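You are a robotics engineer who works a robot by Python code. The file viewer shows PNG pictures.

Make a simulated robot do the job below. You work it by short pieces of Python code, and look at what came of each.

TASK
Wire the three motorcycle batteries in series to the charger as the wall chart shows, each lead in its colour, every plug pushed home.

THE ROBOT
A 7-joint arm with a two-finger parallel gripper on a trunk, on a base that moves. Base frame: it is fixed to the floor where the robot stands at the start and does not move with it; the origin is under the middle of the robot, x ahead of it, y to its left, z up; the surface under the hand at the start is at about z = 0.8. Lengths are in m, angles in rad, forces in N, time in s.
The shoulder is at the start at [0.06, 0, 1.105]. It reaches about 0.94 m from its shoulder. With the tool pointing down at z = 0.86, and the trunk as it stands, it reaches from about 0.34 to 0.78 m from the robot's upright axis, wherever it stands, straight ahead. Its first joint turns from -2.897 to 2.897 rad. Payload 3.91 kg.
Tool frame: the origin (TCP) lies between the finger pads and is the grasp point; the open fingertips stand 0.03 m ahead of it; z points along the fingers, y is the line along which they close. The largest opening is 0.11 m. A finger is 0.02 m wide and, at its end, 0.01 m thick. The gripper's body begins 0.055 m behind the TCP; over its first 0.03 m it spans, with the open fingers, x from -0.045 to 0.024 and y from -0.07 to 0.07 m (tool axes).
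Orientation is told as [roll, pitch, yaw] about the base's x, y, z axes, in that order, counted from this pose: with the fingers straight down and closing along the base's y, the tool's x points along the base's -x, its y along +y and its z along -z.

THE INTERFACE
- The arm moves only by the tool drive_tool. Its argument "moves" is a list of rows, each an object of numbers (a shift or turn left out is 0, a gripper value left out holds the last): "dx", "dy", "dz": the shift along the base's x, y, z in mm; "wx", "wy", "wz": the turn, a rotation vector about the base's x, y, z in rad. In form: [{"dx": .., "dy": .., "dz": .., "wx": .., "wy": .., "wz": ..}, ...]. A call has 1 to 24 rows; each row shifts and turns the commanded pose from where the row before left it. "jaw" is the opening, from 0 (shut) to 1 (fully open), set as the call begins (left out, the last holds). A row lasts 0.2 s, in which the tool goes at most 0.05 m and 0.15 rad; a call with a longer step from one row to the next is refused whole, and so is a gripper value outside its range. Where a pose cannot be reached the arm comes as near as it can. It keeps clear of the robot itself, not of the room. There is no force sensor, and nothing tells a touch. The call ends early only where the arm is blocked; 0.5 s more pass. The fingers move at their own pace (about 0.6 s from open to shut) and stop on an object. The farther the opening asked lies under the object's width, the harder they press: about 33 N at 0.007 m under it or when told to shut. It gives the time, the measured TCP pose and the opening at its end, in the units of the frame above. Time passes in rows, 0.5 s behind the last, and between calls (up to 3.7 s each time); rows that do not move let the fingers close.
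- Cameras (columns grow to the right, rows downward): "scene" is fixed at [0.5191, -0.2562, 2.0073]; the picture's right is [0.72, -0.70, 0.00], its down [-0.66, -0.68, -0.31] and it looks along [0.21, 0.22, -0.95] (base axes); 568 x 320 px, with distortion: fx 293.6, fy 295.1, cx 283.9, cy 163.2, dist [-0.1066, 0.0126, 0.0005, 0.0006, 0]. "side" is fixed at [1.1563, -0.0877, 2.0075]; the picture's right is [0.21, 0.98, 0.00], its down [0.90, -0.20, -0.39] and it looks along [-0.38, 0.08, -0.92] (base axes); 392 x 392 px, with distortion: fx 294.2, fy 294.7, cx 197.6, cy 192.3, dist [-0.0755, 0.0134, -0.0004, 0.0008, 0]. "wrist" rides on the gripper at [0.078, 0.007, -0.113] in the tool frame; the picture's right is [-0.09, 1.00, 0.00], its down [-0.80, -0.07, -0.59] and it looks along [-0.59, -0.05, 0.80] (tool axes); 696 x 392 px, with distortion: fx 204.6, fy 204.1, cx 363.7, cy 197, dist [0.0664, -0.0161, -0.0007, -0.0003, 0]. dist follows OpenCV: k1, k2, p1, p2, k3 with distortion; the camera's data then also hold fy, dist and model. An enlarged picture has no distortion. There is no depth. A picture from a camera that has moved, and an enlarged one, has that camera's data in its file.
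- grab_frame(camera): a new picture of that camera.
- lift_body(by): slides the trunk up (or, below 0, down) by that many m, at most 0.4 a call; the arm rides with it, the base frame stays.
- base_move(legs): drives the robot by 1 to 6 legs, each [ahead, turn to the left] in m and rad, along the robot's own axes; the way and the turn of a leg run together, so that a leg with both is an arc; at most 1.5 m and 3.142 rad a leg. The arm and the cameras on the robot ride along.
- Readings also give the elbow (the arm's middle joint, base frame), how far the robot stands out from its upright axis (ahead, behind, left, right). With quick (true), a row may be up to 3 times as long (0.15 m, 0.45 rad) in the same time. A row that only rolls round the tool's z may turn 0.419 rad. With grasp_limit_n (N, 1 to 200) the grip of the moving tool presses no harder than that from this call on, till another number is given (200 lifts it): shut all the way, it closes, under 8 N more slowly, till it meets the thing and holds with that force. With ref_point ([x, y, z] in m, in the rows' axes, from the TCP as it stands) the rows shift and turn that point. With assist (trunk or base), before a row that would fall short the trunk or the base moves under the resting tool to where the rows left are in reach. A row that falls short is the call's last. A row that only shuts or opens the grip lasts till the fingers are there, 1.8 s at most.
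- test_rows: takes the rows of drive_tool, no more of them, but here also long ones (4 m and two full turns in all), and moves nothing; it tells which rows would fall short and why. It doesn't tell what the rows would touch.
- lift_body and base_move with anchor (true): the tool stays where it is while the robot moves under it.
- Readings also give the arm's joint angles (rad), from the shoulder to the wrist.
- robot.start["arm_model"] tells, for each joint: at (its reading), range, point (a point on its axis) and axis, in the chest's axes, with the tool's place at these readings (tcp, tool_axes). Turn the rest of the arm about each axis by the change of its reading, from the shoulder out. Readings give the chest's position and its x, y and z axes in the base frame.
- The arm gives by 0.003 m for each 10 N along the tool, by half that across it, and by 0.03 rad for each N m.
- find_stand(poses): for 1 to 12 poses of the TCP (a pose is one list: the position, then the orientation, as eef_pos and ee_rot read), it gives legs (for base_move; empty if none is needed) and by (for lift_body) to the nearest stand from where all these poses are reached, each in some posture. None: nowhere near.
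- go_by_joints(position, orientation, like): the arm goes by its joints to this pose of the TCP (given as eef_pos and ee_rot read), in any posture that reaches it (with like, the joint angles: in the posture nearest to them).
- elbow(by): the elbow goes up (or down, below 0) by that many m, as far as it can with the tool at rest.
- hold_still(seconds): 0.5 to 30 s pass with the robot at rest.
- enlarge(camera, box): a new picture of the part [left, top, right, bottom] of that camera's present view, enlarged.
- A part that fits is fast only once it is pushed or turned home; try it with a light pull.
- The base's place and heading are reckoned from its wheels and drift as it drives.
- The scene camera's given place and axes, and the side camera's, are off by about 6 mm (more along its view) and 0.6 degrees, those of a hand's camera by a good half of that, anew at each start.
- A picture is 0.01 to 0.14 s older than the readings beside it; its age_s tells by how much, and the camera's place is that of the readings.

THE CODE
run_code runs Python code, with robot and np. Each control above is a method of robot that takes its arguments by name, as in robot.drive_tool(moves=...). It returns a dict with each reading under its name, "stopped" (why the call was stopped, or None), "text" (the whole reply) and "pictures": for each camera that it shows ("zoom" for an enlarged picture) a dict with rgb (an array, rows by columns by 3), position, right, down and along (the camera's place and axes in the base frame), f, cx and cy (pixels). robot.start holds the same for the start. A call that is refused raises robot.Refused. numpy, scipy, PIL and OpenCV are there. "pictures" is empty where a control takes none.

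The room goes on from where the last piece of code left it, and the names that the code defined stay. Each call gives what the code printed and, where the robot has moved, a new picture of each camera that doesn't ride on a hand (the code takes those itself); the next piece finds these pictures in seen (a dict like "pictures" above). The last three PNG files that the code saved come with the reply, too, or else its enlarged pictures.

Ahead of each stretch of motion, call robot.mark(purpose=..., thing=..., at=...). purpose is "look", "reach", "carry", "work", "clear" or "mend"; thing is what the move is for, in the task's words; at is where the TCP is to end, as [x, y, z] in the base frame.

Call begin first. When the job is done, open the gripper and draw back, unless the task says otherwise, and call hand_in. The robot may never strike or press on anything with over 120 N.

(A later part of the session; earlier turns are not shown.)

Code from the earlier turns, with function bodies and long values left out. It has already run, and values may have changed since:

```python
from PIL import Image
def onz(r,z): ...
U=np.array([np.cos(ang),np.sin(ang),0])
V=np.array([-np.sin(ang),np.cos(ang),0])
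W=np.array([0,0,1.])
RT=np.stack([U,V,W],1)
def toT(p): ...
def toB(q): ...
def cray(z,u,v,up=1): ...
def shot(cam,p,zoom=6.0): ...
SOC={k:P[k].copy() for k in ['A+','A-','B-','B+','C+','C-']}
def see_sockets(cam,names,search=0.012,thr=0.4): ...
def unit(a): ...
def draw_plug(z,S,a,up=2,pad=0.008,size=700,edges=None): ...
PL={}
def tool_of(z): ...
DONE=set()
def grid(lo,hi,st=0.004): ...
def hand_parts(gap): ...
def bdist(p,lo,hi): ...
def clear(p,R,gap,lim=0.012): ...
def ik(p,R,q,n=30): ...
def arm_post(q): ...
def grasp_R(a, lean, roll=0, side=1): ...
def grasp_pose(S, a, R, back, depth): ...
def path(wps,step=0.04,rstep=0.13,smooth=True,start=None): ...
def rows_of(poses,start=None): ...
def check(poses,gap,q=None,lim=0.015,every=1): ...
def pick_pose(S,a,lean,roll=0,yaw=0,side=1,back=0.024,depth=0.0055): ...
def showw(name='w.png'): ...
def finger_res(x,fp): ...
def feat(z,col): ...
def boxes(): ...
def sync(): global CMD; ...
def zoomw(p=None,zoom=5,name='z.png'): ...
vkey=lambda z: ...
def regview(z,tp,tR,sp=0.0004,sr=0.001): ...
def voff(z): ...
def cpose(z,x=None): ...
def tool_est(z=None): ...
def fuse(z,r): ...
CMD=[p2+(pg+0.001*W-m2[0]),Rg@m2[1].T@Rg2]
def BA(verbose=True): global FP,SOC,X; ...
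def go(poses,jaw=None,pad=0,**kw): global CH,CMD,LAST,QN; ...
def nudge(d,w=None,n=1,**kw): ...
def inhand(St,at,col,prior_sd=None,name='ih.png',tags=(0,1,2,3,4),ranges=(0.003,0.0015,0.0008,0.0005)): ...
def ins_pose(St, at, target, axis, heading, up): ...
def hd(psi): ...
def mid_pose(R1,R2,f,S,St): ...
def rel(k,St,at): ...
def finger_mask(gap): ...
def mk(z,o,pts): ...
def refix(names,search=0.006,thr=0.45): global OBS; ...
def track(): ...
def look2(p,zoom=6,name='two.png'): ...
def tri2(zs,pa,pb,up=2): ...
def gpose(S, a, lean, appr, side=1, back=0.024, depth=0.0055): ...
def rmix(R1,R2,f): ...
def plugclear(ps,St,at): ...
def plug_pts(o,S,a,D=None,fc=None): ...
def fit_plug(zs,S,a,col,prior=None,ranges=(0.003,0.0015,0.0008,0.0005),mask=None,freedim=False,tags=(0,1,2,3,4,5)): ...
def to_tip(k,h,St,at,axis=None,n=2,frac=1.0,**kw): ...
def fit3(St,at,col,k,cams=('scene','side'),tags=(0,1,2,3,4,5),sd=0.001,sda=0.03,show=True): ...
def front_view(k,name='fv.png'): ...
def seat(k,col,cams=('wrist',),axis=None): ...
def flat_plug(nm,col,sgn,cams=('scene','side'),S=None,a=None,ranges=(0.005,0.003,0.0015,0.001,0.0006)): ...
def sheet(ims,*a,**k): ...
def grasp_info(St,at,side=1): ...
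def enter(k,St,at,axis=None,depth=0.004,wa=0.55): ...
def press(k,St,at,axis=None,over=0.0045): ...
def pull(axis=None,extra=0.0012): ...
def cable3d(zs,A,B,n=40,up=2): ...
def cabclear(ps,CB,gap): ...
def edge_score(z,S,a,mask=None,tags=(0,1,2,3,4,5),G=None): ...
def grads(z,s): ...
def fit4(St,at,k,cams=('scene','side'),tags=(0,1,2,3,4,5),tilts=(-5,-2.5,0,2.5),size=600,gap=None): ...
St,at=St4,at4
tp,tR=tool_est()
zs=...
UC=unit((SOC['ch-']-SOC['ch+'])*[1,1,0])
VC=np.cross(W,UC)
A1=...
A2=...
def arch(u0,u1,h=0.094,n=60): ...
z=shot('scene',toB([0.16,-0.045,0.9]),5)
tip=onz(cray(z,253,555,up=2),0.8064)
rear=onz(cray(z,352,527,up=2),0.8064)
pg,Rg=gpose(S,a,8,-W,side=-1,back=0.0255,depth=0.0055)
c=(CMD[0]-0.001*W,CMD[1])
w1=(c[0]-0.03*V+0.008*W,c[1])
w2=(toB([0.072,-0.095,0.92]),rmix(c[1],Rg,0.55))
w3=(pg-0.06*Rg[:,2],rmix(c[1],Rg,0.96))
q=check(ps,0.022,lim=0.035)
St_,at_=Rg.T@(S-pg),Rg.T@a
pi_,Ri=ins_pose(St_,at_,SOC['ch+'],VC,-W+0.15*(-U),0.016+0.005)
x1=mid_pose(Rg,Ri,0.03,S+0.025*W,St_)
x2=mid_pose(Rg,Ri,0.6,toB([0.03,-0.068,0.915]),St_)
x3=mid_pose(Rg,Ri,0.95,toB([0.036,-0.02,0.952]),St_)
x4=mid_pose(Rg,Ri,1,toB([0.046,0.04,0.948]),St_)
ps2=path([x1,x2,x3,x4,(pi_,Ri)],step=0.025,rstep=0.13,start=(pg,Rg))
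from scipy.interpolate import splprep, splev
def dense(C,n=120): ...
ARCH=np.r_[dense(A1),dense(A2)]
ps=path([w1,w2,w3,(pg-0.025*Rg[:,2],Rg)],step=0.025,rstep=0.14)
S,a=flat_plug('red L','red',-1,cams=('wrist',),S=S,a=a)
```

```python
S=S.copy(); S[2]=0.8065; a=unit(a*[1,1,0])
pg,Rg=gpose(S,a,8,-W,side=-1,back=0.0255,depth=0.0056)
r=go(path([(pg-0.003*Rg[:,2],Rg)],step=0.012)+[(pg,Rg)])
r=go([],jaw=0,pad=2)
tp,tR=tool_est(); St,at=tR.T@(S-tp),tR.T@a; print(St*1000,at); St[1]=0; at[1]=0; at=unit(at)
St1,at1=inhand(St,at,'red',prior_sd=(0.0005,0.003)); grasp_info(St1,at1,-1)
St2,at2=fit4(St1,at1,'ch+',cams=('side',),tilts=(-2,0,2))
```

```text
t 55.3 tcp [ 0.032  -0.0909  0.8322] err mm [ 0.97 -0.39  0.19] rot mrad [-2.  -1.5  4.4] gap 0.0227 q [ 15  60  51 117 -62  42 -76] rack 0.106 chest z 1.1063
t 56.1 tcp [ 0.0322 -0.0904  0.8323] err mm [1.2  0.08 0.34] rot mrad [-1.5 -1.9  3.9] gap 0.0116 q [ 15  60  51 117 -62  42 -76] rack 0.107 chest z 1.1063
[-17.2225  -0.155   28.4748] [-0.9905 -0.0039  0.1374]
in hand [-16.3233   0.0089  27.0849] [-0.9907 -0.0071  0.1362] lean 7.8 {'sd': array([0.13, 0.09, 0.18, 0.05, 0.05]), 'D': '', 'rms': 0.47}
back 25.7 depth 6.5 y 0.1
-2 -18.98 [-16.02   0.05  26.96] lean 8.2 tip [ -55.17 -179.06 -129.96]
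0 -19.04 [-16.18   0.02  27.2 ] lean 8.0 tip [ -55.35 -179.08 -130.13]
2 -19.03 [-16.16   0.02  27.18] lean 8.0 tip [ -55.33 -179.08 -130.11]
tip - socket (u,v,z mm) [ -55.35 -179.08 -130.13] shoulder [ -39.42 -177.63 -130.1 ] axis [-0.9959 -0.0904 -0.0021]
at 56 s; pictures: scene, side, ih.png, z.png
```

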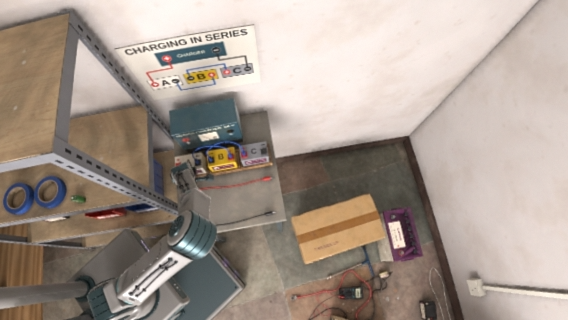

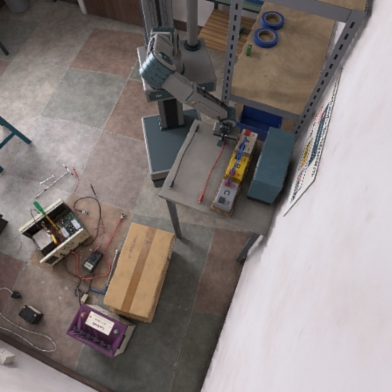

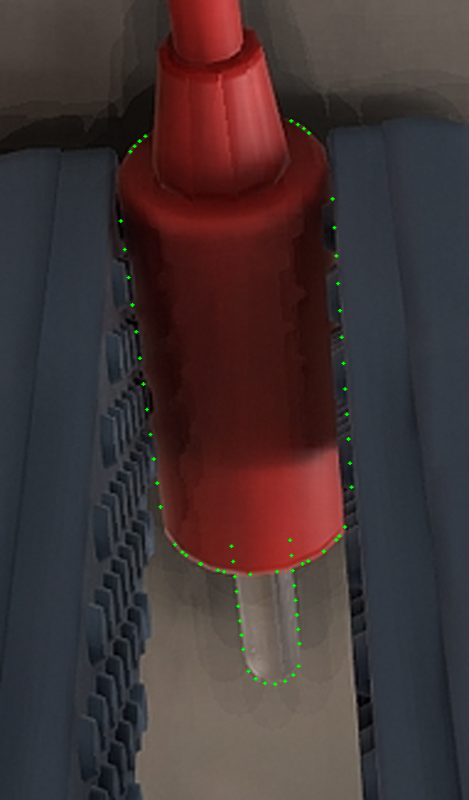

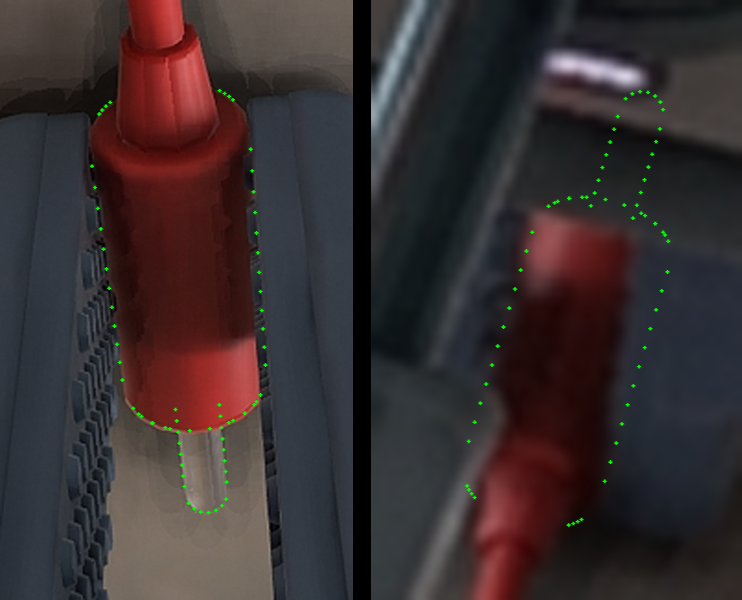

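```python
DIM=dict(rb=0.0064,lb=0.028,lp=0.016,rp=0.002,tp=0.0)
St1,at1=inhand(St,at,'red',prior_sd=(0.0005,0.003))
St=np.array([-0.0168,0,0.0278]); at=unit([-0.9905,-0.005,0.137])
pi_,Ri=ins_pose(St,at,SOC['ch+'],VC,-W,0.016+0.006)
S0=CMD[0]+CMD[1]@St
x1=mid_pose(CMD[1],Ri,0.03,S0+0.025*W,St); x2=mid_pose(CMD[1],Ri,0.6,toB([0.028,-0.068,0.915]),St); x3=mid_pose(CMD[1],Ri,0.95,toB([0.034,-0.02,0.952]),St); x4=mid_pose(CMD[1],Ri,1,toB([0.044,0.04,0.946]),St)
ps=path([x1,x2,x3,x4,(pi_-0.002*VC,Ri)],step=0.025,rstep=0.13)+[(pi_,Ri)]; check(ps,0.012,lim=0.02,every=2); cabclear(ps,ARCH,0.012); plugclear(ps,St,at)
print(robot.test_rows(moves=rows_of(ps))['text'])
```

```text
in hand [-16.928   -0.0377  27.8802] [-0.9905 -0.0072  0.1375] lean 7.9 {'sd': array([0.13, 0.09, 0.18, 0.05, 0.05]), 'D': '', 'rms': 0.42}
0 [ 0.031 -0.091  0.846] [ 16  58  52 118 -61  43 -75] rack 0.106 {'rail/A': np.float64(14.7), 'fingers/table': np.float64(14.6)}
2 [ 0.032 -0.091  0.881] [ 18  53  54 119 -55  42 -66] rack 0.107 {}
4 [ 0.036 -0.09   0.905] [ 19  48  55 120 -50  40 -55] rack 0.109 {}
6 [ 0.04  -0.087  0.925] [ 19  44  54 120 -46  38 -43] rack 0.11 {}
8 [ 0.041 -0.083  0.944] [ 18  40  52 121 -41  36 -32] rack 0.108 {}
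10 [ 0.038 -0.067  0.966] [ 14  36  50 119 -37  36 -19] rack 0.101 {}
12 [ 0.036 -0.041  0.977] [  8  34  46 116 -34  37  -5] rack 0.094 {}
14 [0.042 0.008 0.973] [  1  39  42 106 -34  41   0] rack 0.099 {'fingers/plugA-': np.float64(15.4)}
16 [0.053 0.041 0.963] [ -3  43  41  99 -35  43   1] rack 0.11 {}
17 [0.053 0.043 0.963] [ -3  44  41  99 -35  43   1] rack 0.11 {}
cable ['hou32', 'hou35', 'hou40', 'rai43', 'rai44', 'rai44', 'rai43', 'rai43', 'rai46', 'rai48', 'rai48', 'rai48', 'fin40', 'fin28', 'fin21', 'rai14', 'rai8', 'rai9']
plug clearance [13.9, 34.4, 49.3, 52.2, 48.7, 43.8, 41.3, 41.5, 44.5, 49.9, 53.2, 45.0, 37.7, 31.4, 26.0, 16.0, 6.7, 4.7]
every row is in reach
at 56 s; pictures: scene, side, ih.png
```

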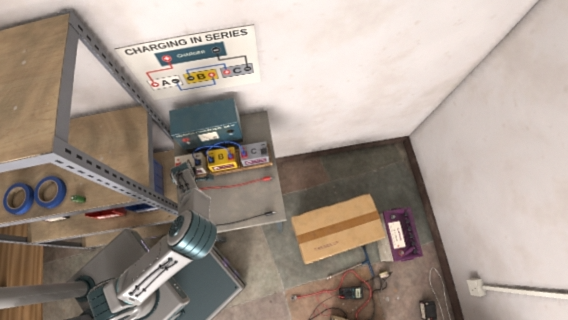

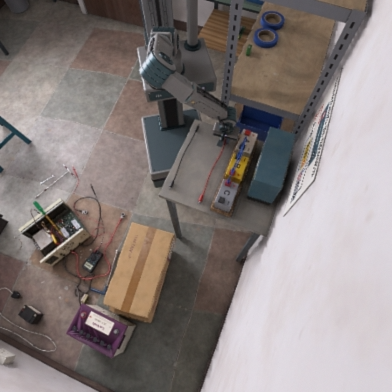

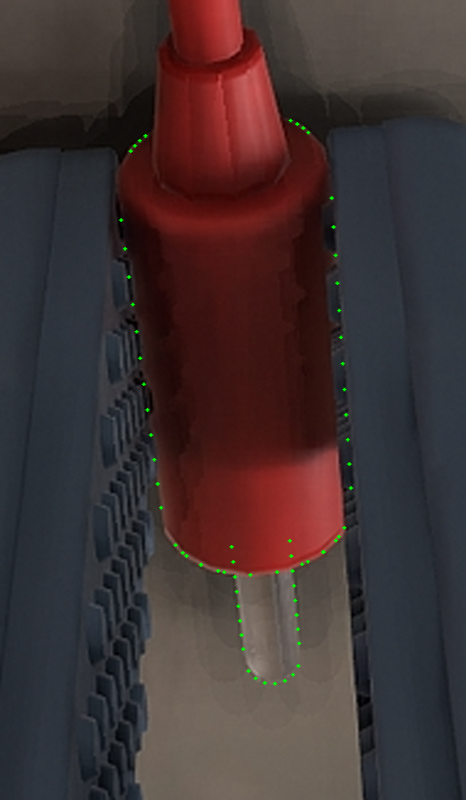

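```python
robot.mark(purpose='carry',thing='red lead plug to charger plus',at=[float(x) for x in pi_+0.022*VC])
r=go(ps); showw()
refix(list(SOC),thr=0.55)
St3,at3=fit4(St,at,'ch+',tilts=(-3,0,3))
z=zoomw(SOC['ch+']-0.012*VC,zoom=6,name='zz.png')
```

```text
t 60.2 tcp [0.0541 0.0439 0.9634] err mm [0.89 1.04 0.42] rot mrad [2.4 1.  1.9] gap 0.0116 q [ -3  43  41  99 -35  43   0] rack 0.112 chest z 1.1044
wrist [-0.46 -0.89  2.78  3.99  0.75  3.52] sd [0.15 0.25 0.22 0.97 0.8  0.43]
rms mm 0.029 max 0.125 A- view offs [0.62 0.71 0.83 1.32 0.93 0.86] finger [ 0.0382 -0.2955 -0.3778]
used ['A+', 'ch+']
-3 -27.01 [-16.99   0.08  28.27] lean 8.0 tip [ 0.41 -4.58  0.08]
0 -27.02 [-16.96   0.09  28.24] lean 8.1 tip [ 0.41 -4.61  0.09]
3 -27.01 [-17.04   0.08  28.34] lean 7.9 tip [ 0.4  -4.52  0.05]
tip - socket (u,v,z mm) [ 0.41 -4.61  0.09] shoulder [  0.98 -20.6    0.1 ] axis [-0.036   0.9994 -0.001 ]
at 60 s; pictures: scene, side, rings.png, z.png, zz.png
```

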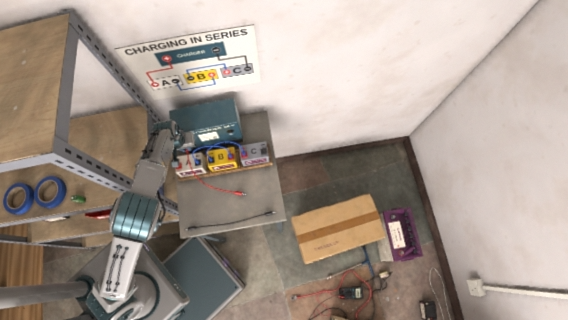

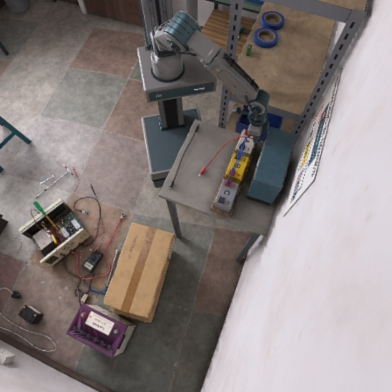

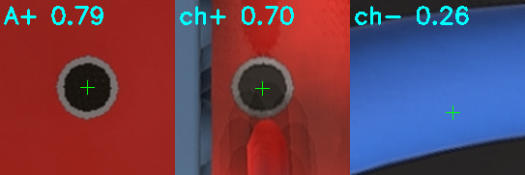

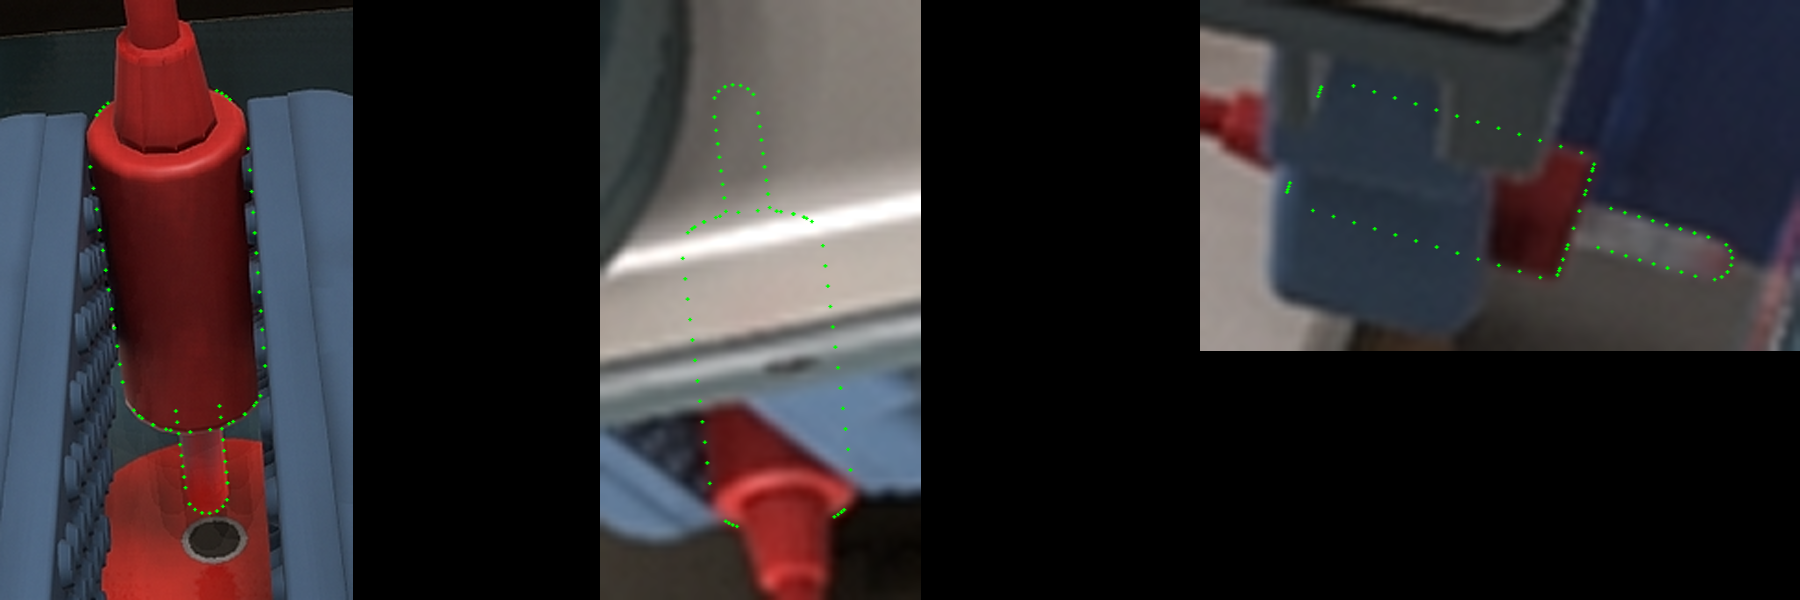

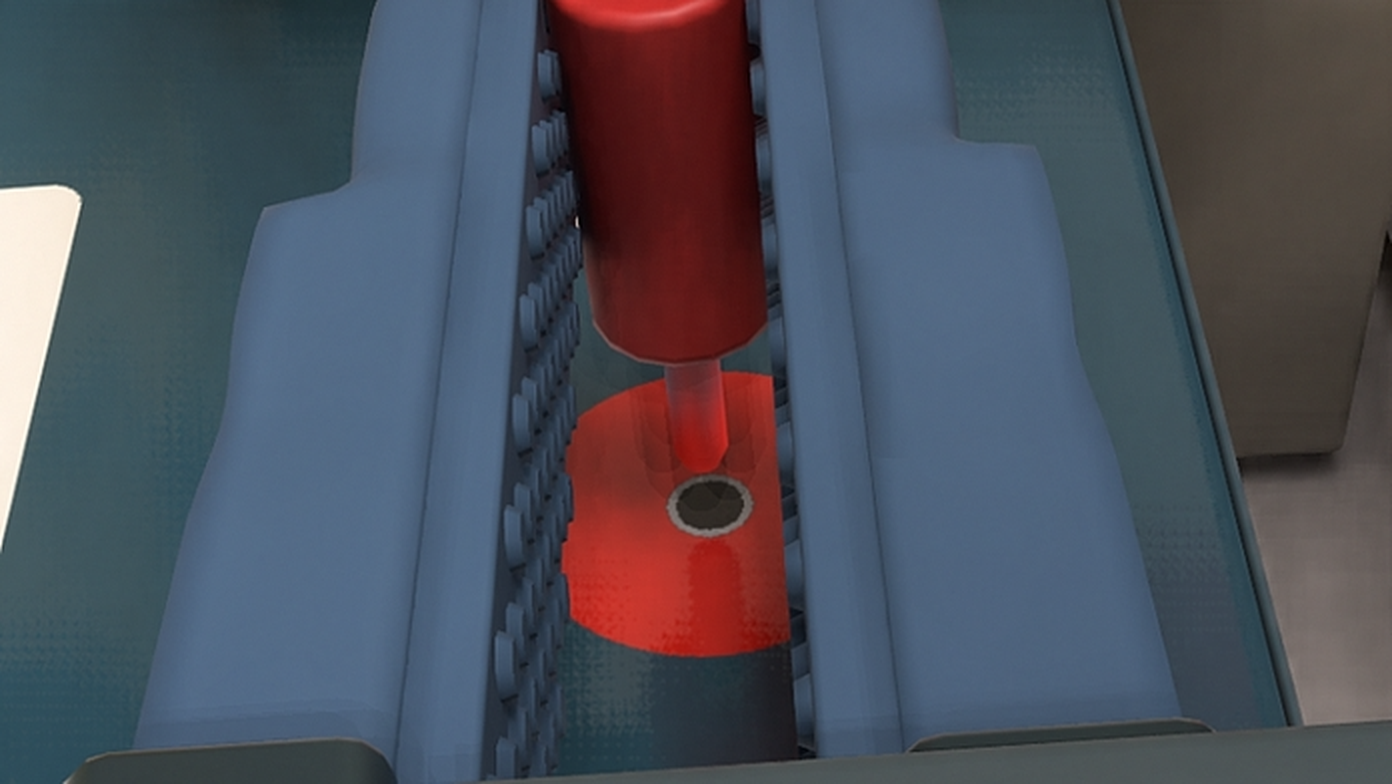

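```python
St,at=St3,at3
robot.mark(purpose='work',thing='red lead plug into charger plus',at=[float(x) for x in CMD[0]+0.021*VC])
r=enter('ch+',St,at,axis=VC,depth=0.003,wa=0.75)
refix(['A+'],thr=0.55)
St3,at3=fit4(St,at,'ch+',tags=(0,2,3),tilts=(0,),cams=('side',)); track()
z=zoomw(SOC['ch+']-0.012*VC,zoom=6,name='zz.png')
```

```text
actual [ 0.4074 -4.6114  0.0863] commanded [-0.0773 -5.7483 -0.4868]
t 61.4 tcp [0.0535 0.0515 0.9636] err mm [ 1.   -0.01  0.66] rot mrad [1.  0.6 3.3] gap 0.0116 q [ -4  44  40  97 -35  44   1] rack 0.111 chest z 1.1044
wrist [-0.45 -0.85  2.78  4.04  0.68  3.52] sd [0.15 0.24 0.22 0.97 0.79 0.43]
rms mm 0.029 max 0.126 ch+ view offs [0.62 0.71 0.84 1.29 0.92 0.84] finger [ 0.0284 -0.3007 -0.4295]
used ['A+']
0 -14.45 [-16.83   0.2   28.11] lean 8.4 tip [-0.17  3.01  0.39]
tip - socket (u,v,z mm) [-0.17  3.01  0.39] shoulder [  0.38 -12.98   0.5 ] axis [-0.0343  0.9994 -0.0064]
50.5 est-cmd [0.89 1.6  0.4 ] [-4.   0.1  4.4]  cam/eef/fk - est [array([ 1.2,  0.3, -0.7]), array([-0.3,  0.5,  0.5]), array([-0.7, -0.6,  0.1])]
54.4 est-cmd [-0.45 -0.14  0.09] [ 1.5 -2.   5.3]  cam/eef/fk - est [array([ 0.6, -0.3, -0.2]), array([0.2, 0.2, 0.1]), array([-0.5,  0.1,  0.1])]
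55.3 est-cmd [ 0.97 -0.39  0.19] [-2.  -1.5  4.4]  cam/eef/fk - est [array([1. , 0.2, 0.5]), array([-1. ,  1.1, -0.2]), array([-0.1, -0.9, -0.2])]
56.1 est-cmd [1.19 0.08 0.34] [-1.5 -1.9  3.8]  cam/eef/fk - est [array([ 0.8, -0. ,  0.5]), array([-1.2,  1. , -0.2]), array([ 0.3, -0.7, -0.2])]
60.2 est-cmd [0.63 1.03 0.46] [2.4 1.1 2.2]  cam/eef/fk - est [array([-0.3, -0.5, -1. ]), array([-0.5, -0.8,  0.6]), array([1.2, 1. , 0.2])]
61.4 est-cmd [0.68 0.09 0.77] [1.1 1.  3.3]  cam/eef/fk - est [array([-0.6, -0.6,  0.2]), array([-0. , -0.3, -0.1]), array([ 1.3,  0.4, -0.3])]
at 62 s; pictures: scene, side, rings.png, z.png, zz.png
```

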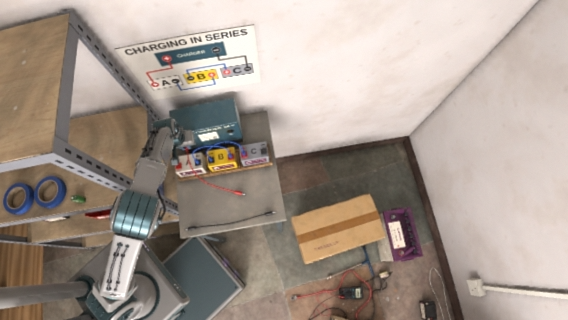

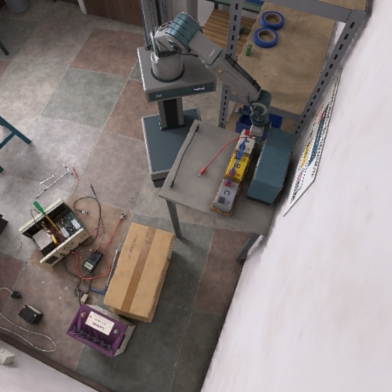

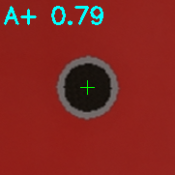

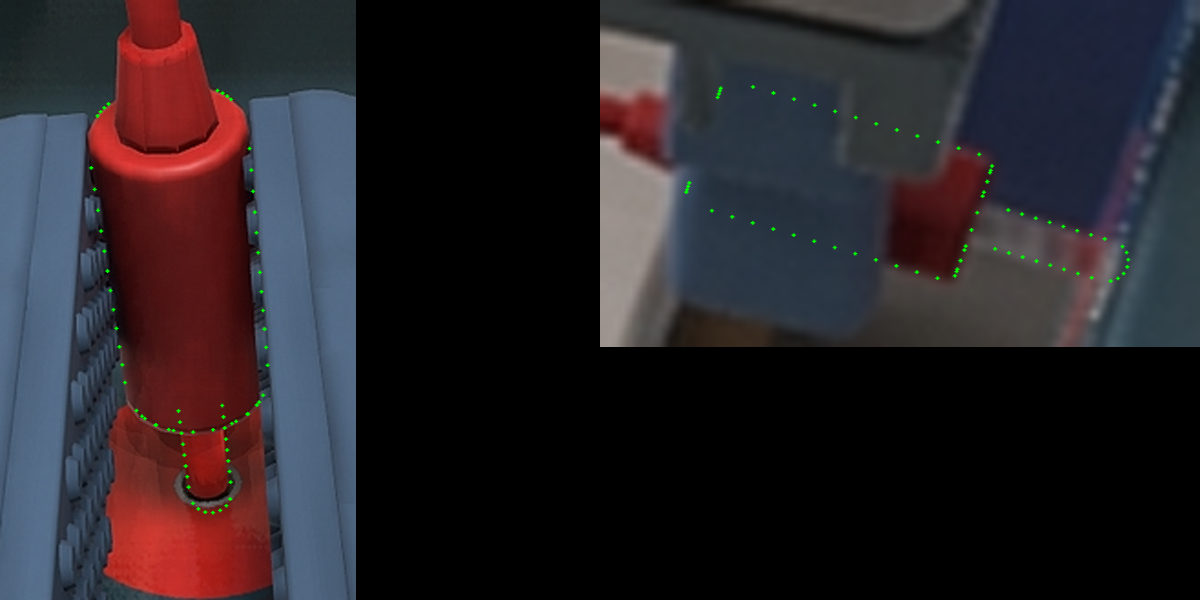

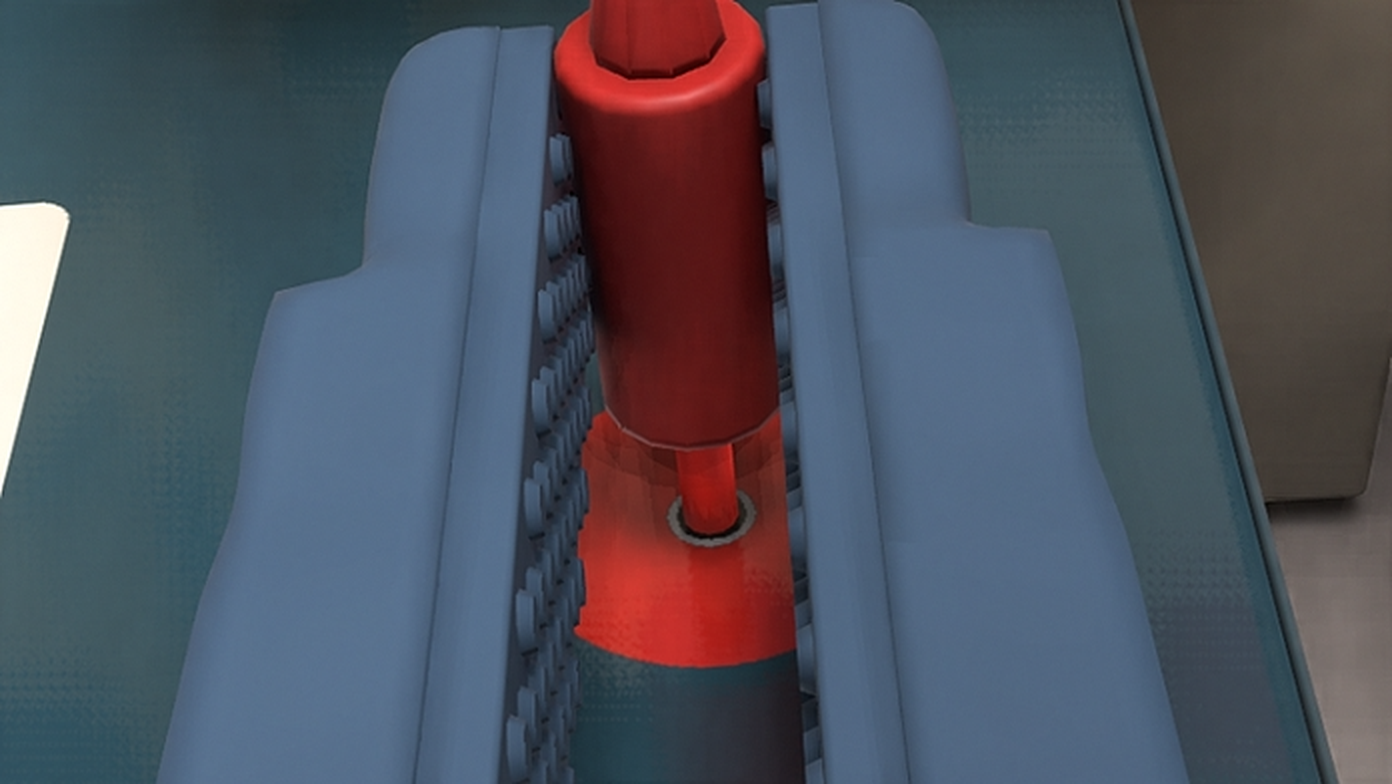

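```python
r=press('ch+',St,at,axis=VC,over=0.004)
refix(['A+'],thr=0.55); rel('ch+',St,at)
St3,at3=fit4(St,at,'ch+',tags=(0,2,3),tilts=(0,),cams=('side',)); track()
_=see_sockets('scene',['ch-','C-'],search=0.004)
z=zoomw(SOC['ch+']-0.012*VC,zoom=6,name='zz.png')
```

```text
t 62.9 tcp [0.0523 0.0644 0.964 ] err mm [ 0.36 -4.42  1.01] rot mrad [-10.9   1.9   2. ] gap 0.0116 q [ -6  46  40  94 -35  46   0] rack 0.109 chest z 1.1058
wrist [-0.46 -0.82  2.76  4.01  0.75  3.5 ] sd [0.15 0.24 0.22 0.96 0.79 0.43]
rms mm 0.029 max 0.126 ch+ view offs [0.61 0.71 0.85 1.3  0.91 0.8 ] finger [ 0.0189 -0.3053 -0.4954]
used ['A+']
tip - socket (u,v,z mm) [-0.38 16.04  0.15] shoulder [0.07 0.05 0.35] axis [-0.0277  0.9995 -0.0123]
0 -15.33 [-17.38   0.25  28.35] lean 6.9 tip [-0.68 16.47  0.42]
tip - socket (u,v,z mm) [-0.68 16.47  0.42] shoulder [-0.1   0.48  0.29] axis [-0.036   0.9993  0.0077]
54.4 est-cmd [-0.45 -0.14  0.09] [ 1.5 -2.   5.3]  cam/eef/fk - est [array([ 0.6, -0.3, -0.2]), array([0.2, 0.2, 0.1]), array([-0.5,  0.1,  0.1])]
55.3 est-cmd [ 0.97 -0.39  0.19] [-2.  -1.5  4.4]  cam/eef/fk - est [array([1. , 0.2, 0.5]), array([-1. ,  1.1, -0.2]), array([-0.1, -0.9, -0.2])]
56.1 est-cmd [1.19 0.08 0.34] [-1.5 -1.9  3.8]  cam/eef/fk - est [array([ 0.8, -0. ,  0.5]), array([-1.2,  1. , -0.2]), array([ 0.3, -0.7, -0.2])]
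60.2 est-cmd [0.62 0.97 0.45] [2.3 1.1 2.2]  cam/eef/fk - est [array([-0.3, -0.4, -1. ]), array([-0.5, -0.7,  0.6]), array([1.2, 1. , 0.2])]
61.4 est-cmd [0.67 0.03 0.76] [1.  1.  3.4]  cam/eef/fk - est [array([-0.6, -0.5,  0.2]), array([ 0. , -0.3, -0.1]), array([ 1.3,  0.5, -0.3])]
62.9 est-cmd [ 0.71 -4.02  1.01] [-10.5   1.5   1.9]  cam/eef/fk - est [array([-0.2, -0.7, -0.1]), array([-0.5,  0.4, -0.1]), array([-0.3, -0.8,  0.1])]
scene ch- [-0.05 -0.   -0.27] 0.81
scene C- [0.22 0.07 0.  ] 0.93
at 63 s; pictures: scene, side, rings.png, z.png, zz.png
```

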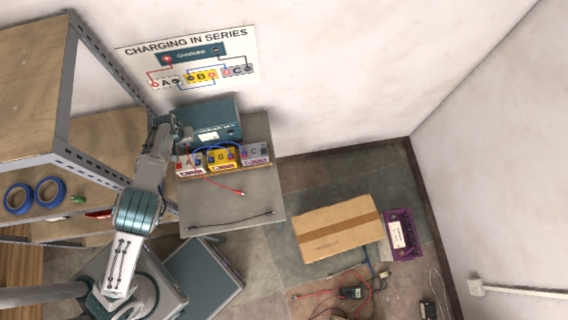

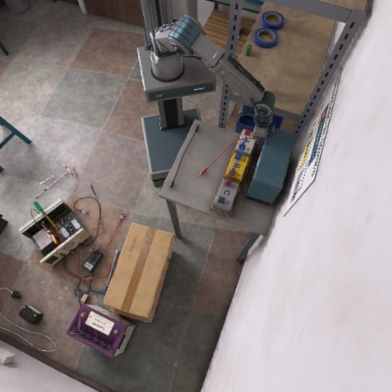

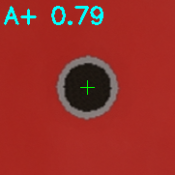

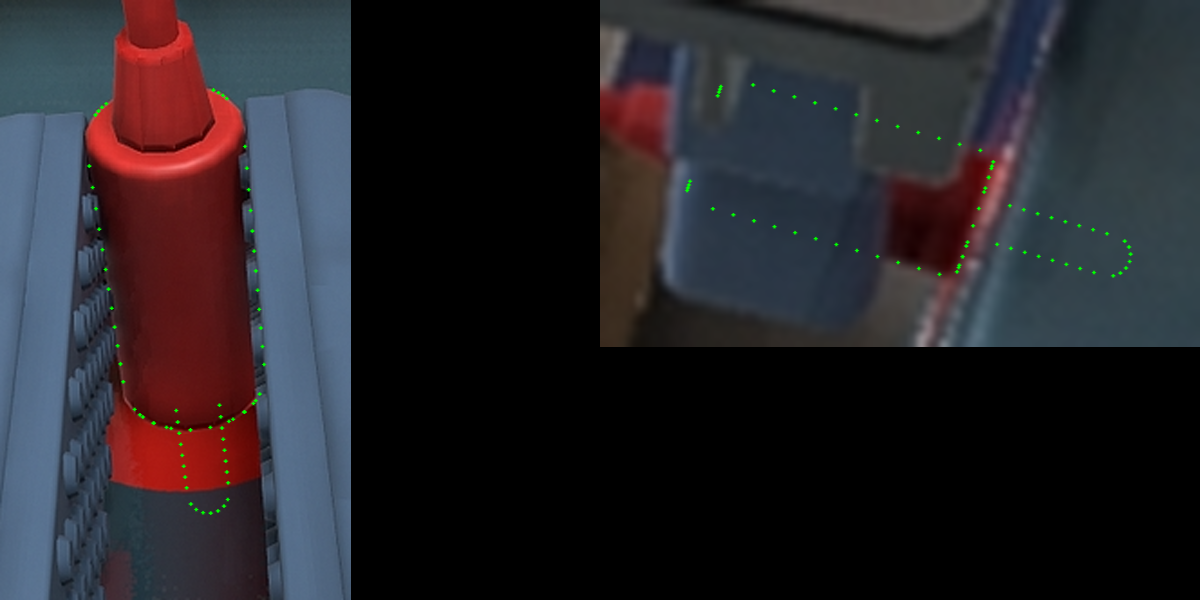

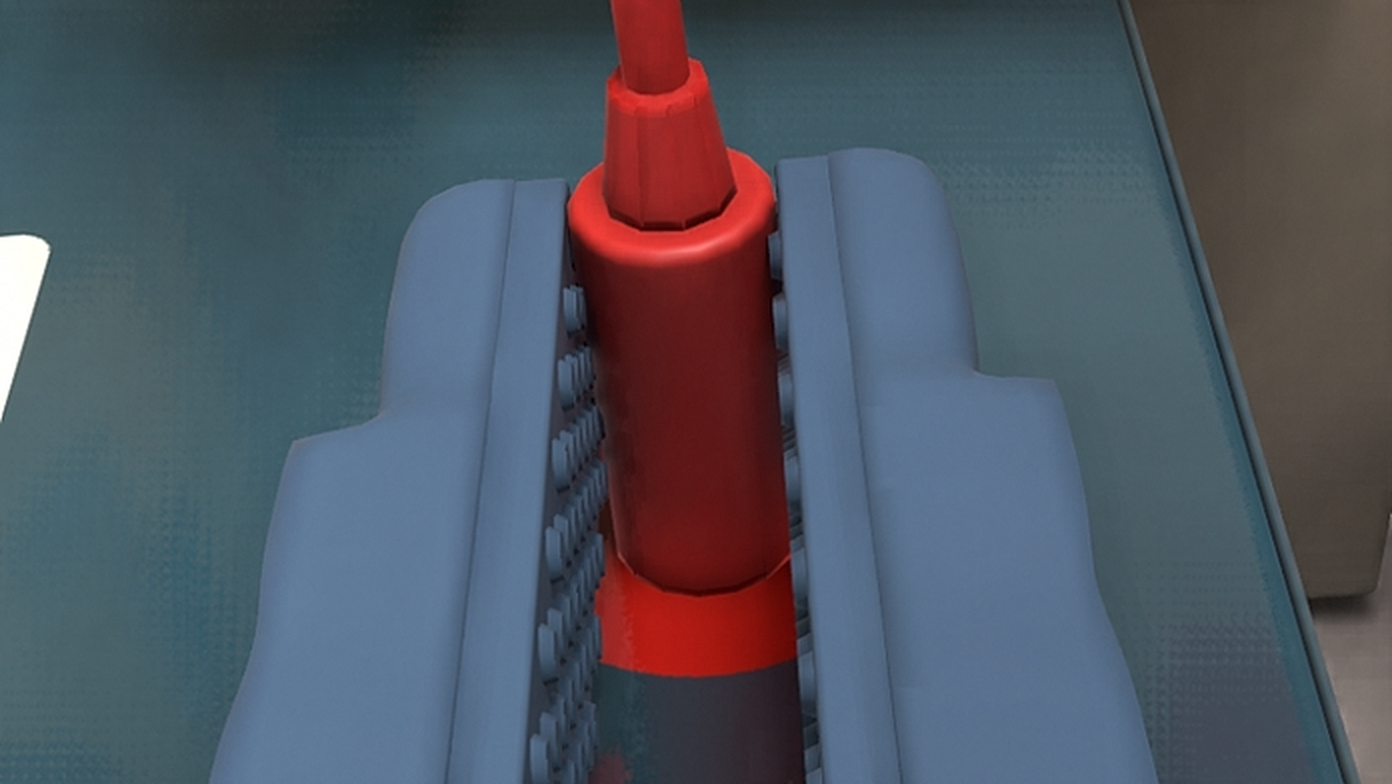

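```python
r=pull(axis=VC,extra=0.0012)
refix(['A+'],thr=0.55); rel('ch+',St,at); track()
z=zoomw(SOC['ch+']-0.012*VC,zoom=6,name='zz.png')
zs=look2(toB([0.12,-0.05,0.86]),zoom=4)
```

```text
give mm 4.04
t 63.6 tcp [0.0529 0.0645 0.9636] err mm [0.82 0.84 0.69] rot mrad [-1.7  0.8  1.4] gap 0.0116 q [ -5  45  40  94 -35  45   1] rack 0.11 chest z 1.1044
wrist [-0.46 -0.79  2.76  4.04  0.71  3.5 ] sd [0.15 0.24 0.22 0.96 0.78 0.43]
rms mm 0.029 max 0.127 ch+ view offs [0.61 0.7  0.85 1.29 0.9  0.79] finger [ 0.013  -0.3082 -0.5261]
used ['A+']
tip - socket (u,v,z mm) [-0.29 16.04  0.21] shoulder [0.15 0.05 0.26] axis [-0.0273  0.9996 -0.0034]
55.3 est-cmd [ 0.97 -0.39  0.19] [-2.  -1.5  4.4]  cam/eef/fk - est [array([1. , 0.2, 0.5]), array([-1. ,  1.1, -0.2]), array([-0.1, -0.9, -0.2])]
56.1 est-cmd [1.19 0.08 0.34] [-1.5 -1.9  3.8]  cam/eef/fk - est [array([ 0.8, -0. ,  0.5]), array([-1.2,  1. , -0.2]), array([ 0.3, -0.7, -0.2])]
60.2 est-cmd [0.64 0.94 0.44] [2.3 1.1 2.2]  cam/eef/fk - est [array([-0.3, -0.4, -1. ]), array([-0.5, -0.7,  0.6]), array([1.2, 1.1, 0.2])]
61.4 est-cmd [0.69 0.   0.74] [1.  0.9 3.4]  cam/eef/fk - est [array([-0.6, -0.5,  0.2]), array([-0. , -0.2, -0.1]), array([ 1.3,  0.5, -0.3])]
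62.9 est-cmd [ 0.73 -4.05  1.  ] [-10.6   1.5   1.9]  cam/eef/fk - est [array([-0.2, -0.6, -0.1]), array([-0.5,  0.5, -0.1]), array([-0.4, -0.8,  0.2])]
63.6 est-cmd [0.64 0.96 0.76] [-1.6  1.   1.4]  cam/eef/fk - est [array([ 0.8, -0.8,  0.2]), array([-0.7,  0.4, -0. ]), array([ 0.3,  0. , -0.4])]
at 64 s; pictures: scene, side, zz.png, a.png, b.png
```

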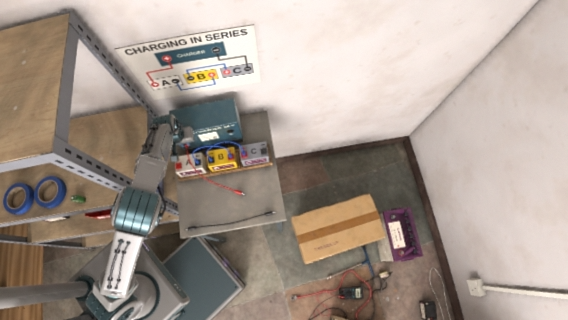

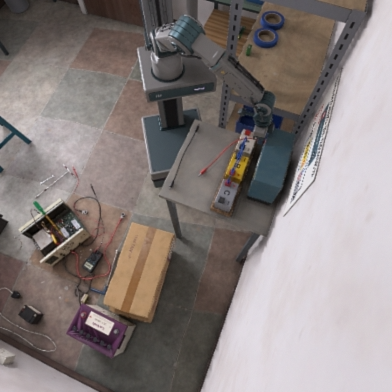

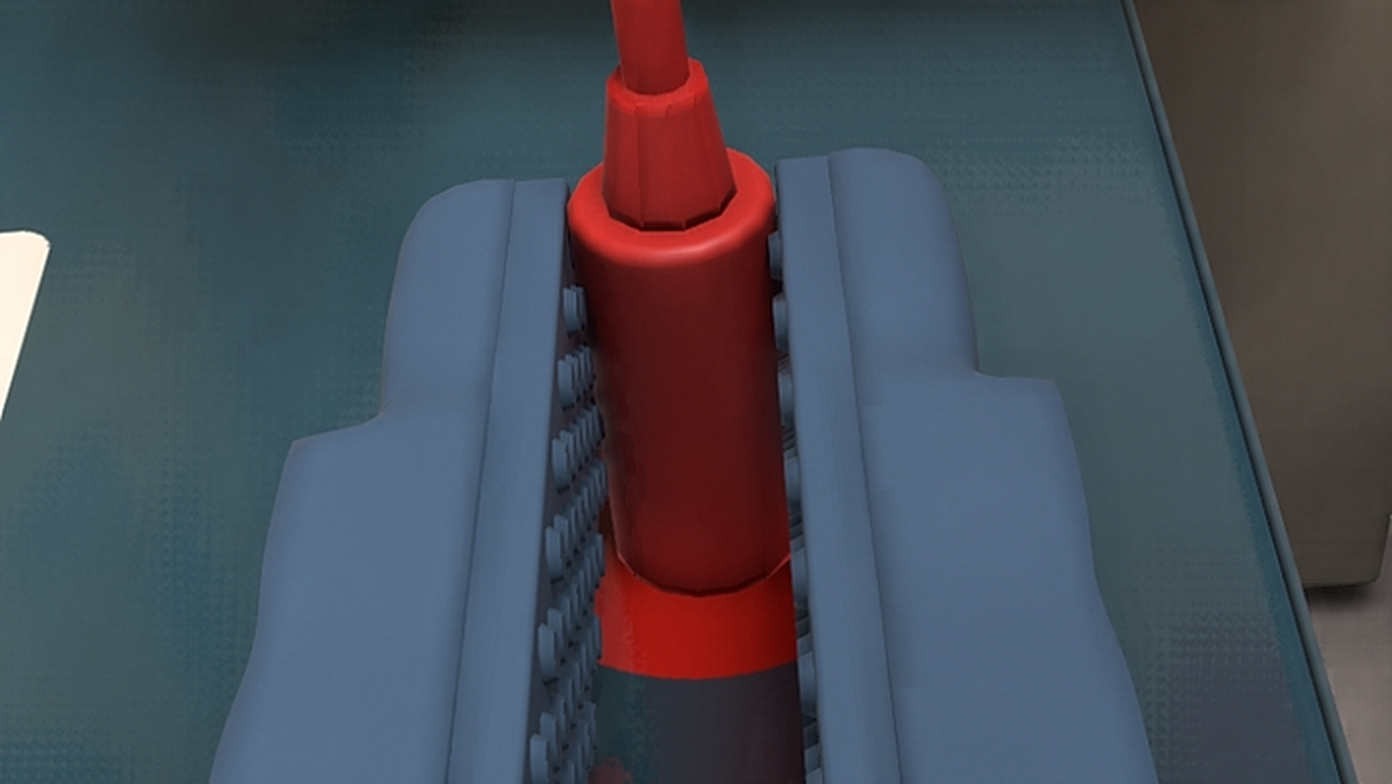

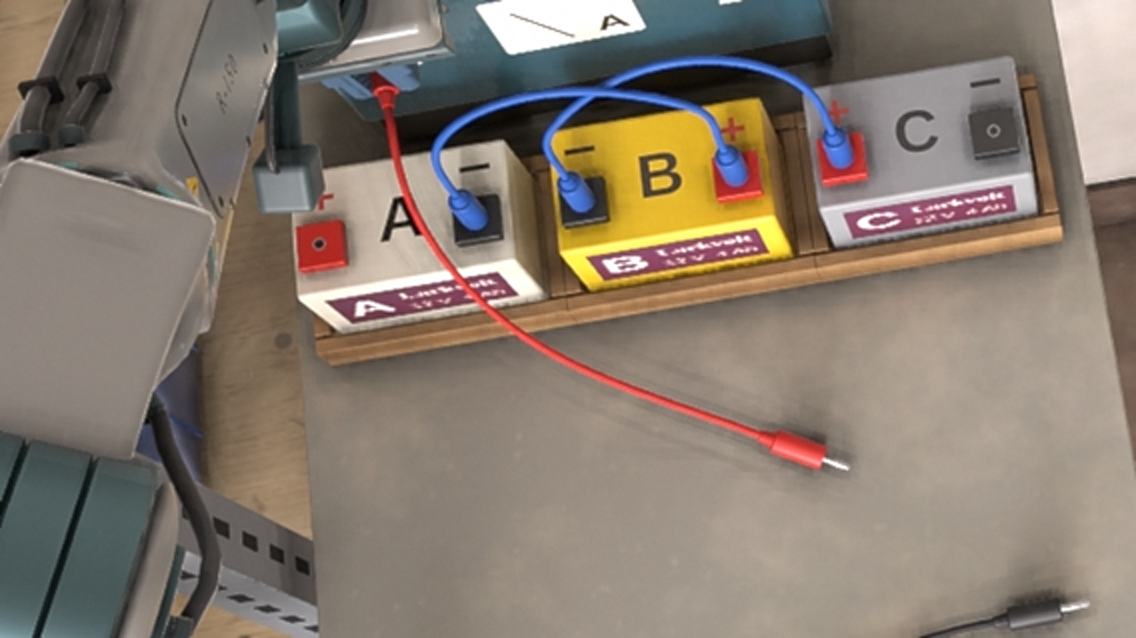

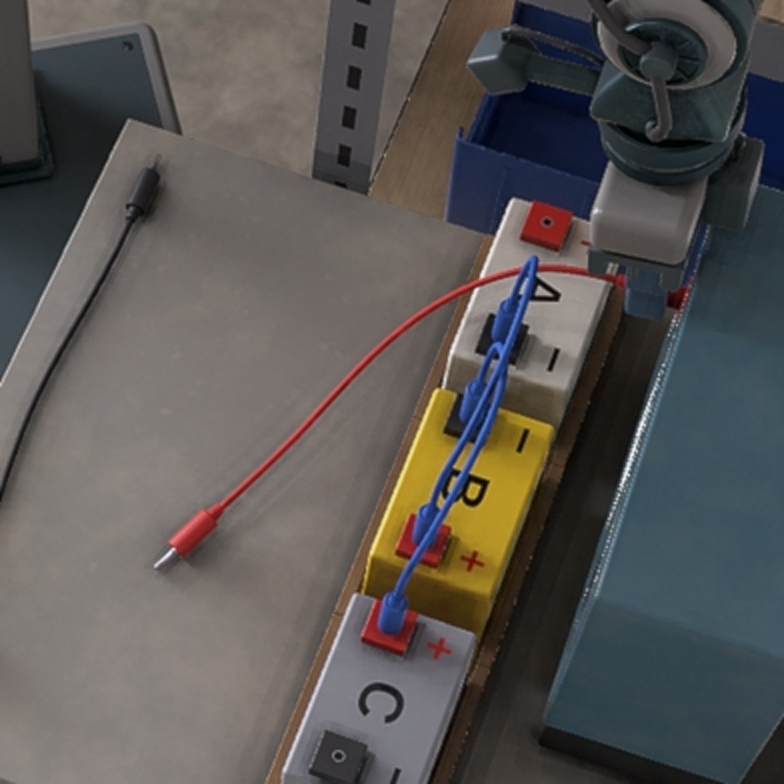

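```python
DONE.add('ch+')
_boxes=boxes
def boxes():
    B=_boxes()
    for k in('ch+','ch-'):
        if k in DONE: q=toT(SOC[k]); B['plug'+k]=((q[0]-0.0065,q[1]-0.04,q[2]-0.0065),(q[0]+0.0065,q[1],q[2]+0.0065))
    return B
tip,e1=tri2(zs,(849,468),(156,568)); rear,e2=tri2(zs,(760,436),(222,507)); print(toT(tip),e1,toT(rear),e2,np.linalg.norm(tip-rear))
a=unit(tip-rear); S=tip-0.016*a
zz=[shot('scene',S),shot('side',S)]
S,a,inf=fit_plug(zz,S,a,'red'); print(toT(S),RT.T@a,inf,'tip',toT(S+0.016*a))
sheet([draw_plug(z,S,a,size=600,pad=0.012) for z in zz],'z.png',3); PL['red R']=(S,a)
CR=dense(cable3d(zs,[(760,436),(690,412),(600,377),(520,333),(465,285),(420,222),(397,165),(388,108)],[(222,507),(270,465),(340,385),(400,328),(460,290),(520,272),(570,270),(612,279)]))
print(np.round([toT(p) for p in CR[::12]],3))
pg,Rg=gpose(S,a,20,-W,side=1,back=0.0245,depth=0.0056); print(clear(pg,Rg,0.023))
c=(CMD[0]+0.001*VC,CMD[1])
w1=(c[0]+0.022*W-0.004*V,c[1]); w2=(toB([0.046,-0.03,0.995]),rmix(c[1],Rg,0.08)); w3=(toB([0.11,-0.11,0.955]),rmix(c[1],Rg,0.65)); w4=(pg-0.055*Rg[:,2],rmix(c[1],Rg,0.98))
ps=path([w1,w2,w3,w4,(pg-0.009*Rg[:,2],Rg)],step=0.028,rstep=0.13,start=c)+[(pg-0.003*Rg[:,2],Rg),(pg,Rg)]; q=check(ps,0.023,lim=0.02); cabclear(ps,ARCH,0.023); cabclear(ps,CR,0.023)
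print(robot.test_rows(moves=rows_of(ps))['text'])
St_,at_=Rg.T@(S-pg),Rg.T@a
def carry_Ap(p0,R0_,St,at,psi=22):
    pi_,Ri=ins_pose(St,at,SOC['A+'],-W,hd(psi),0.016+0.0045); S0=p0+R0_@St
    x1=mid_pose(R0_,Ri,0.04,S0+0.022*W,St); x2=mid_pose(R0_,Ri,0.5,toB([0.13,-0.135,0.895]),St); x3=mid_pose(R0_,Ri,0.92,toB([0.04,-0.085,0.925]),St); x4=mid_pose(R0_,Ri,1,toB([0.008,-0.022,0.923]),St)
    return path([x1,x2,x3,x4,(pi_+0.001*W-0.002*hd(psi),Ri)],step=0.024,rstep=0.12,start=(p0,R0_))+[(pi_,Ri)]
check(carry_Ap(pg,Rg,St_,at_),0.012,q=q,lim=0.05,every=2)
```

```text
[ 0.2428 -0.1427  0.8015] [0.0001, 0.0001] [ 0.1992 -0.1197  0.8148] [0.0007, 0.0007] 0.051097407665976306
[ 0.2302 -0.136   0.8063] [ 0.8513 -0.4407 -0.2848] {'sd': array([0.09, 0.09, 0.24, 0.18, 0.26]), 'D': '', 'rms': 0.42} tip [ 0.2439 -0.1431  0.8018]
[[ 0.199 -0.119  0.815]
 [ 0.175 -0.107  0.82 ]
 [ 0.152 -0.096  0.83 ]
 [ 0.131 -0.085  0.843]
 [ 0.111 -0.072  0.859]
 [ 0.094 -0.059  0.876]
 [ 0.079 -0.043  0.893]
 [ 0.067 -0.025  0.91 ]
 [ 0.059 -0.003  0.924]
 [ 0.055  0.022  0.934]]
{'fingers/table': np.float64(7.9)}
0 [0.052 0.063 0.978] [ -5  44  41  95 -34  47   0] rack 0.109 {'fingers/charger': np.float64(6.4), 'fingers/plugch+': np.float64(5.5)}
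1 [0.051 0.041 0.99 ] [ -2  41  42  99 -33  46  -2] rack 0.107 {'fingers/plugch+': np.float64(16.7)}
2 [0.048 0.013 0.993] [  2  38  44 104 -32  44  -3] rack 0.105 {}
3 [ 0.047 -0.014  0.995] [  5  35  45 109 -32  42  -5] rack 0.103 {}
4 [ 0.047 -0.039  0.994] [  9  33  47 113 -32  41 -10] rack 0.104 {}
5 [ 0.055 -0.06   0.99 ] [ 12  33  49 115 -33  42 -17] rack 0.112 {}
6 [ 0.068 -0.08   0.981] [ 16  34  50 117 -36  42 -25] rack 0.124 {}
7 [ 0.086 -0.096  0.97 ] [ 19  35  50 117 -39  42 -33] rack 0.14 {}
8 [ 0.104 -0.107  0.959] [ 21  37  50 117 -42  43 -40] rack 0.156 {}
9 [ 0.126 -0.114  0.947] [ 22  40  49 115 -45  44 -46] rack 0.176 {}
10 [ 0.151 -0.119  0.937] [ 23  43  49 113 -47  45 -52] rack 0.198 {}
11 [ 0.177 -0.122  0.926] [ 24  46  48 110 -49  47 -57] rack 0.22 {}
12 [ 0.2   -0.125  0.911] [ 24  49  47 107 -52  48 -63] rack 0.239 {}
13 [ 0.213 -0.127  0.888] [ 24  52  45 105 -55  47 -66] rack 0.25 {}
14 [ 0.215 -0.128  0.86 ] [ 22  54  43 105 -58  45 -65] rack 0.254 {}
15 [ 0.215 -0.128  0.847] [ 22  56  42 104 -59  44 -65] rack 0.255 {'fingers/table': np.float64(16.9)}
16 [ 0.215 -0.128  0.841] [ 21  56  41 104 -60  43 -64] rack 0.255 {'fingers/table': np.float64(10.9)}
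17 [ 0.215 -0.128  0.838] [ 21  57  41 104 -60  43 -64] rack 0.254 {'fingers/table': np.float64(7.9)}
cable ['rai33', 'fin30', 'fin15', 'fin17', 'fin29', 'fin44', 'rai59', 'rai63', 'rai67', 'hou68', 'hou69', 'hou68', 'hou65', 'hou62', 'hou60', 'hou60', 'hou60', 'hou60']
cable ['fin15', 'fin22', 'fin29', 'fin37', 'fin47', 'fin53', 'fin57', 'fin61', 'fin63', 'fin65', 'fin69', 'fin71', 'fin66', 'fin45', 'fin21', 'fin15', 'fin15', 'fin15']
every row is in reach
0 [ 0.216 -0.129  0.851] [ 23  56  43 104 -58  44 -66] rack 0.26 {'rail/B': np.float64(46.6), 'fingers/table': np.float64(20.6)}
2 [ 0.206 -0.132  0.886] [ 32  55  51 107 -49  42 -71] rack 0.273 {}
4 [ 0.172 -0.138  0.912] [ 42  55  59 114 -41  37 -72] rack 0.255 {}
6 [ 0.134 -0.142  0.929] [ 51  58  65 121 -35  31 -71] rack 0.232 {}
8 [ 0.102 -0.137  0.941] [ 56  63  69 126 -31  23 -71] rack 0.212 {}
10 [ 0.069 -0.121  0.95 ] [ 59  70  71 132 -29  14 -70] rack 0.184 {}
12 [ 0.041 -0.097  0.953] [ 58  77  70 135 -28   4 -70] rack 0.153 {}
14 [ 0.022 -0.056  0.95 ] [ 50  80  69 133 -27  -4 -68] rack 0.126 {'rail/post': np.float64(41.2), 'rail/rack': np.float64(47.2), 'housing/post': np.float64(47.6), 'fingers/A': np.float64(45.9), 'fingers/A+': np.float64(41.2)}
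16 [ 0.01  -0.026  0.94 ] [ 45  81  68 131 -27  -8 -68] rack 0.114 {'rail/post': np.float64(38.0), 'rail/rack': np.float64(36.1), 'housing/post': np.float64(37.4), 'housing/rack': np.float64(42.5), 'fingers/rack': np.float64(45.8), 'fingers/A': np.float64(36.7), 'fingers/A+': np.float64(27.2), 'fingers/plugA-': np.float64(44.7), 'fingers/plugch+': np.float64(48.1)}
17 [ 0.01  -0.024  0.939] [ 44  81  68 131 -27  -8 -68] rack 0.113 {'rail/post': np.float64(38.0), 'rail/rack': np.float64(35.3), 'rail/plugA-': np.float64(48.2), 'housing/post': np.float64(37.2), 'housing/rack': np.float64(41.7), 'fingers/rack': np.float64(45.1), 'fingers/A': np.float64(35.7), 'fingers/A+': np.float64(26.2), 'fingers/plugA-': np.float64(44.7), 'fingers/plugch+': np.float64(47.2)}
at 64 s; pictures: scene, side, z.png
```

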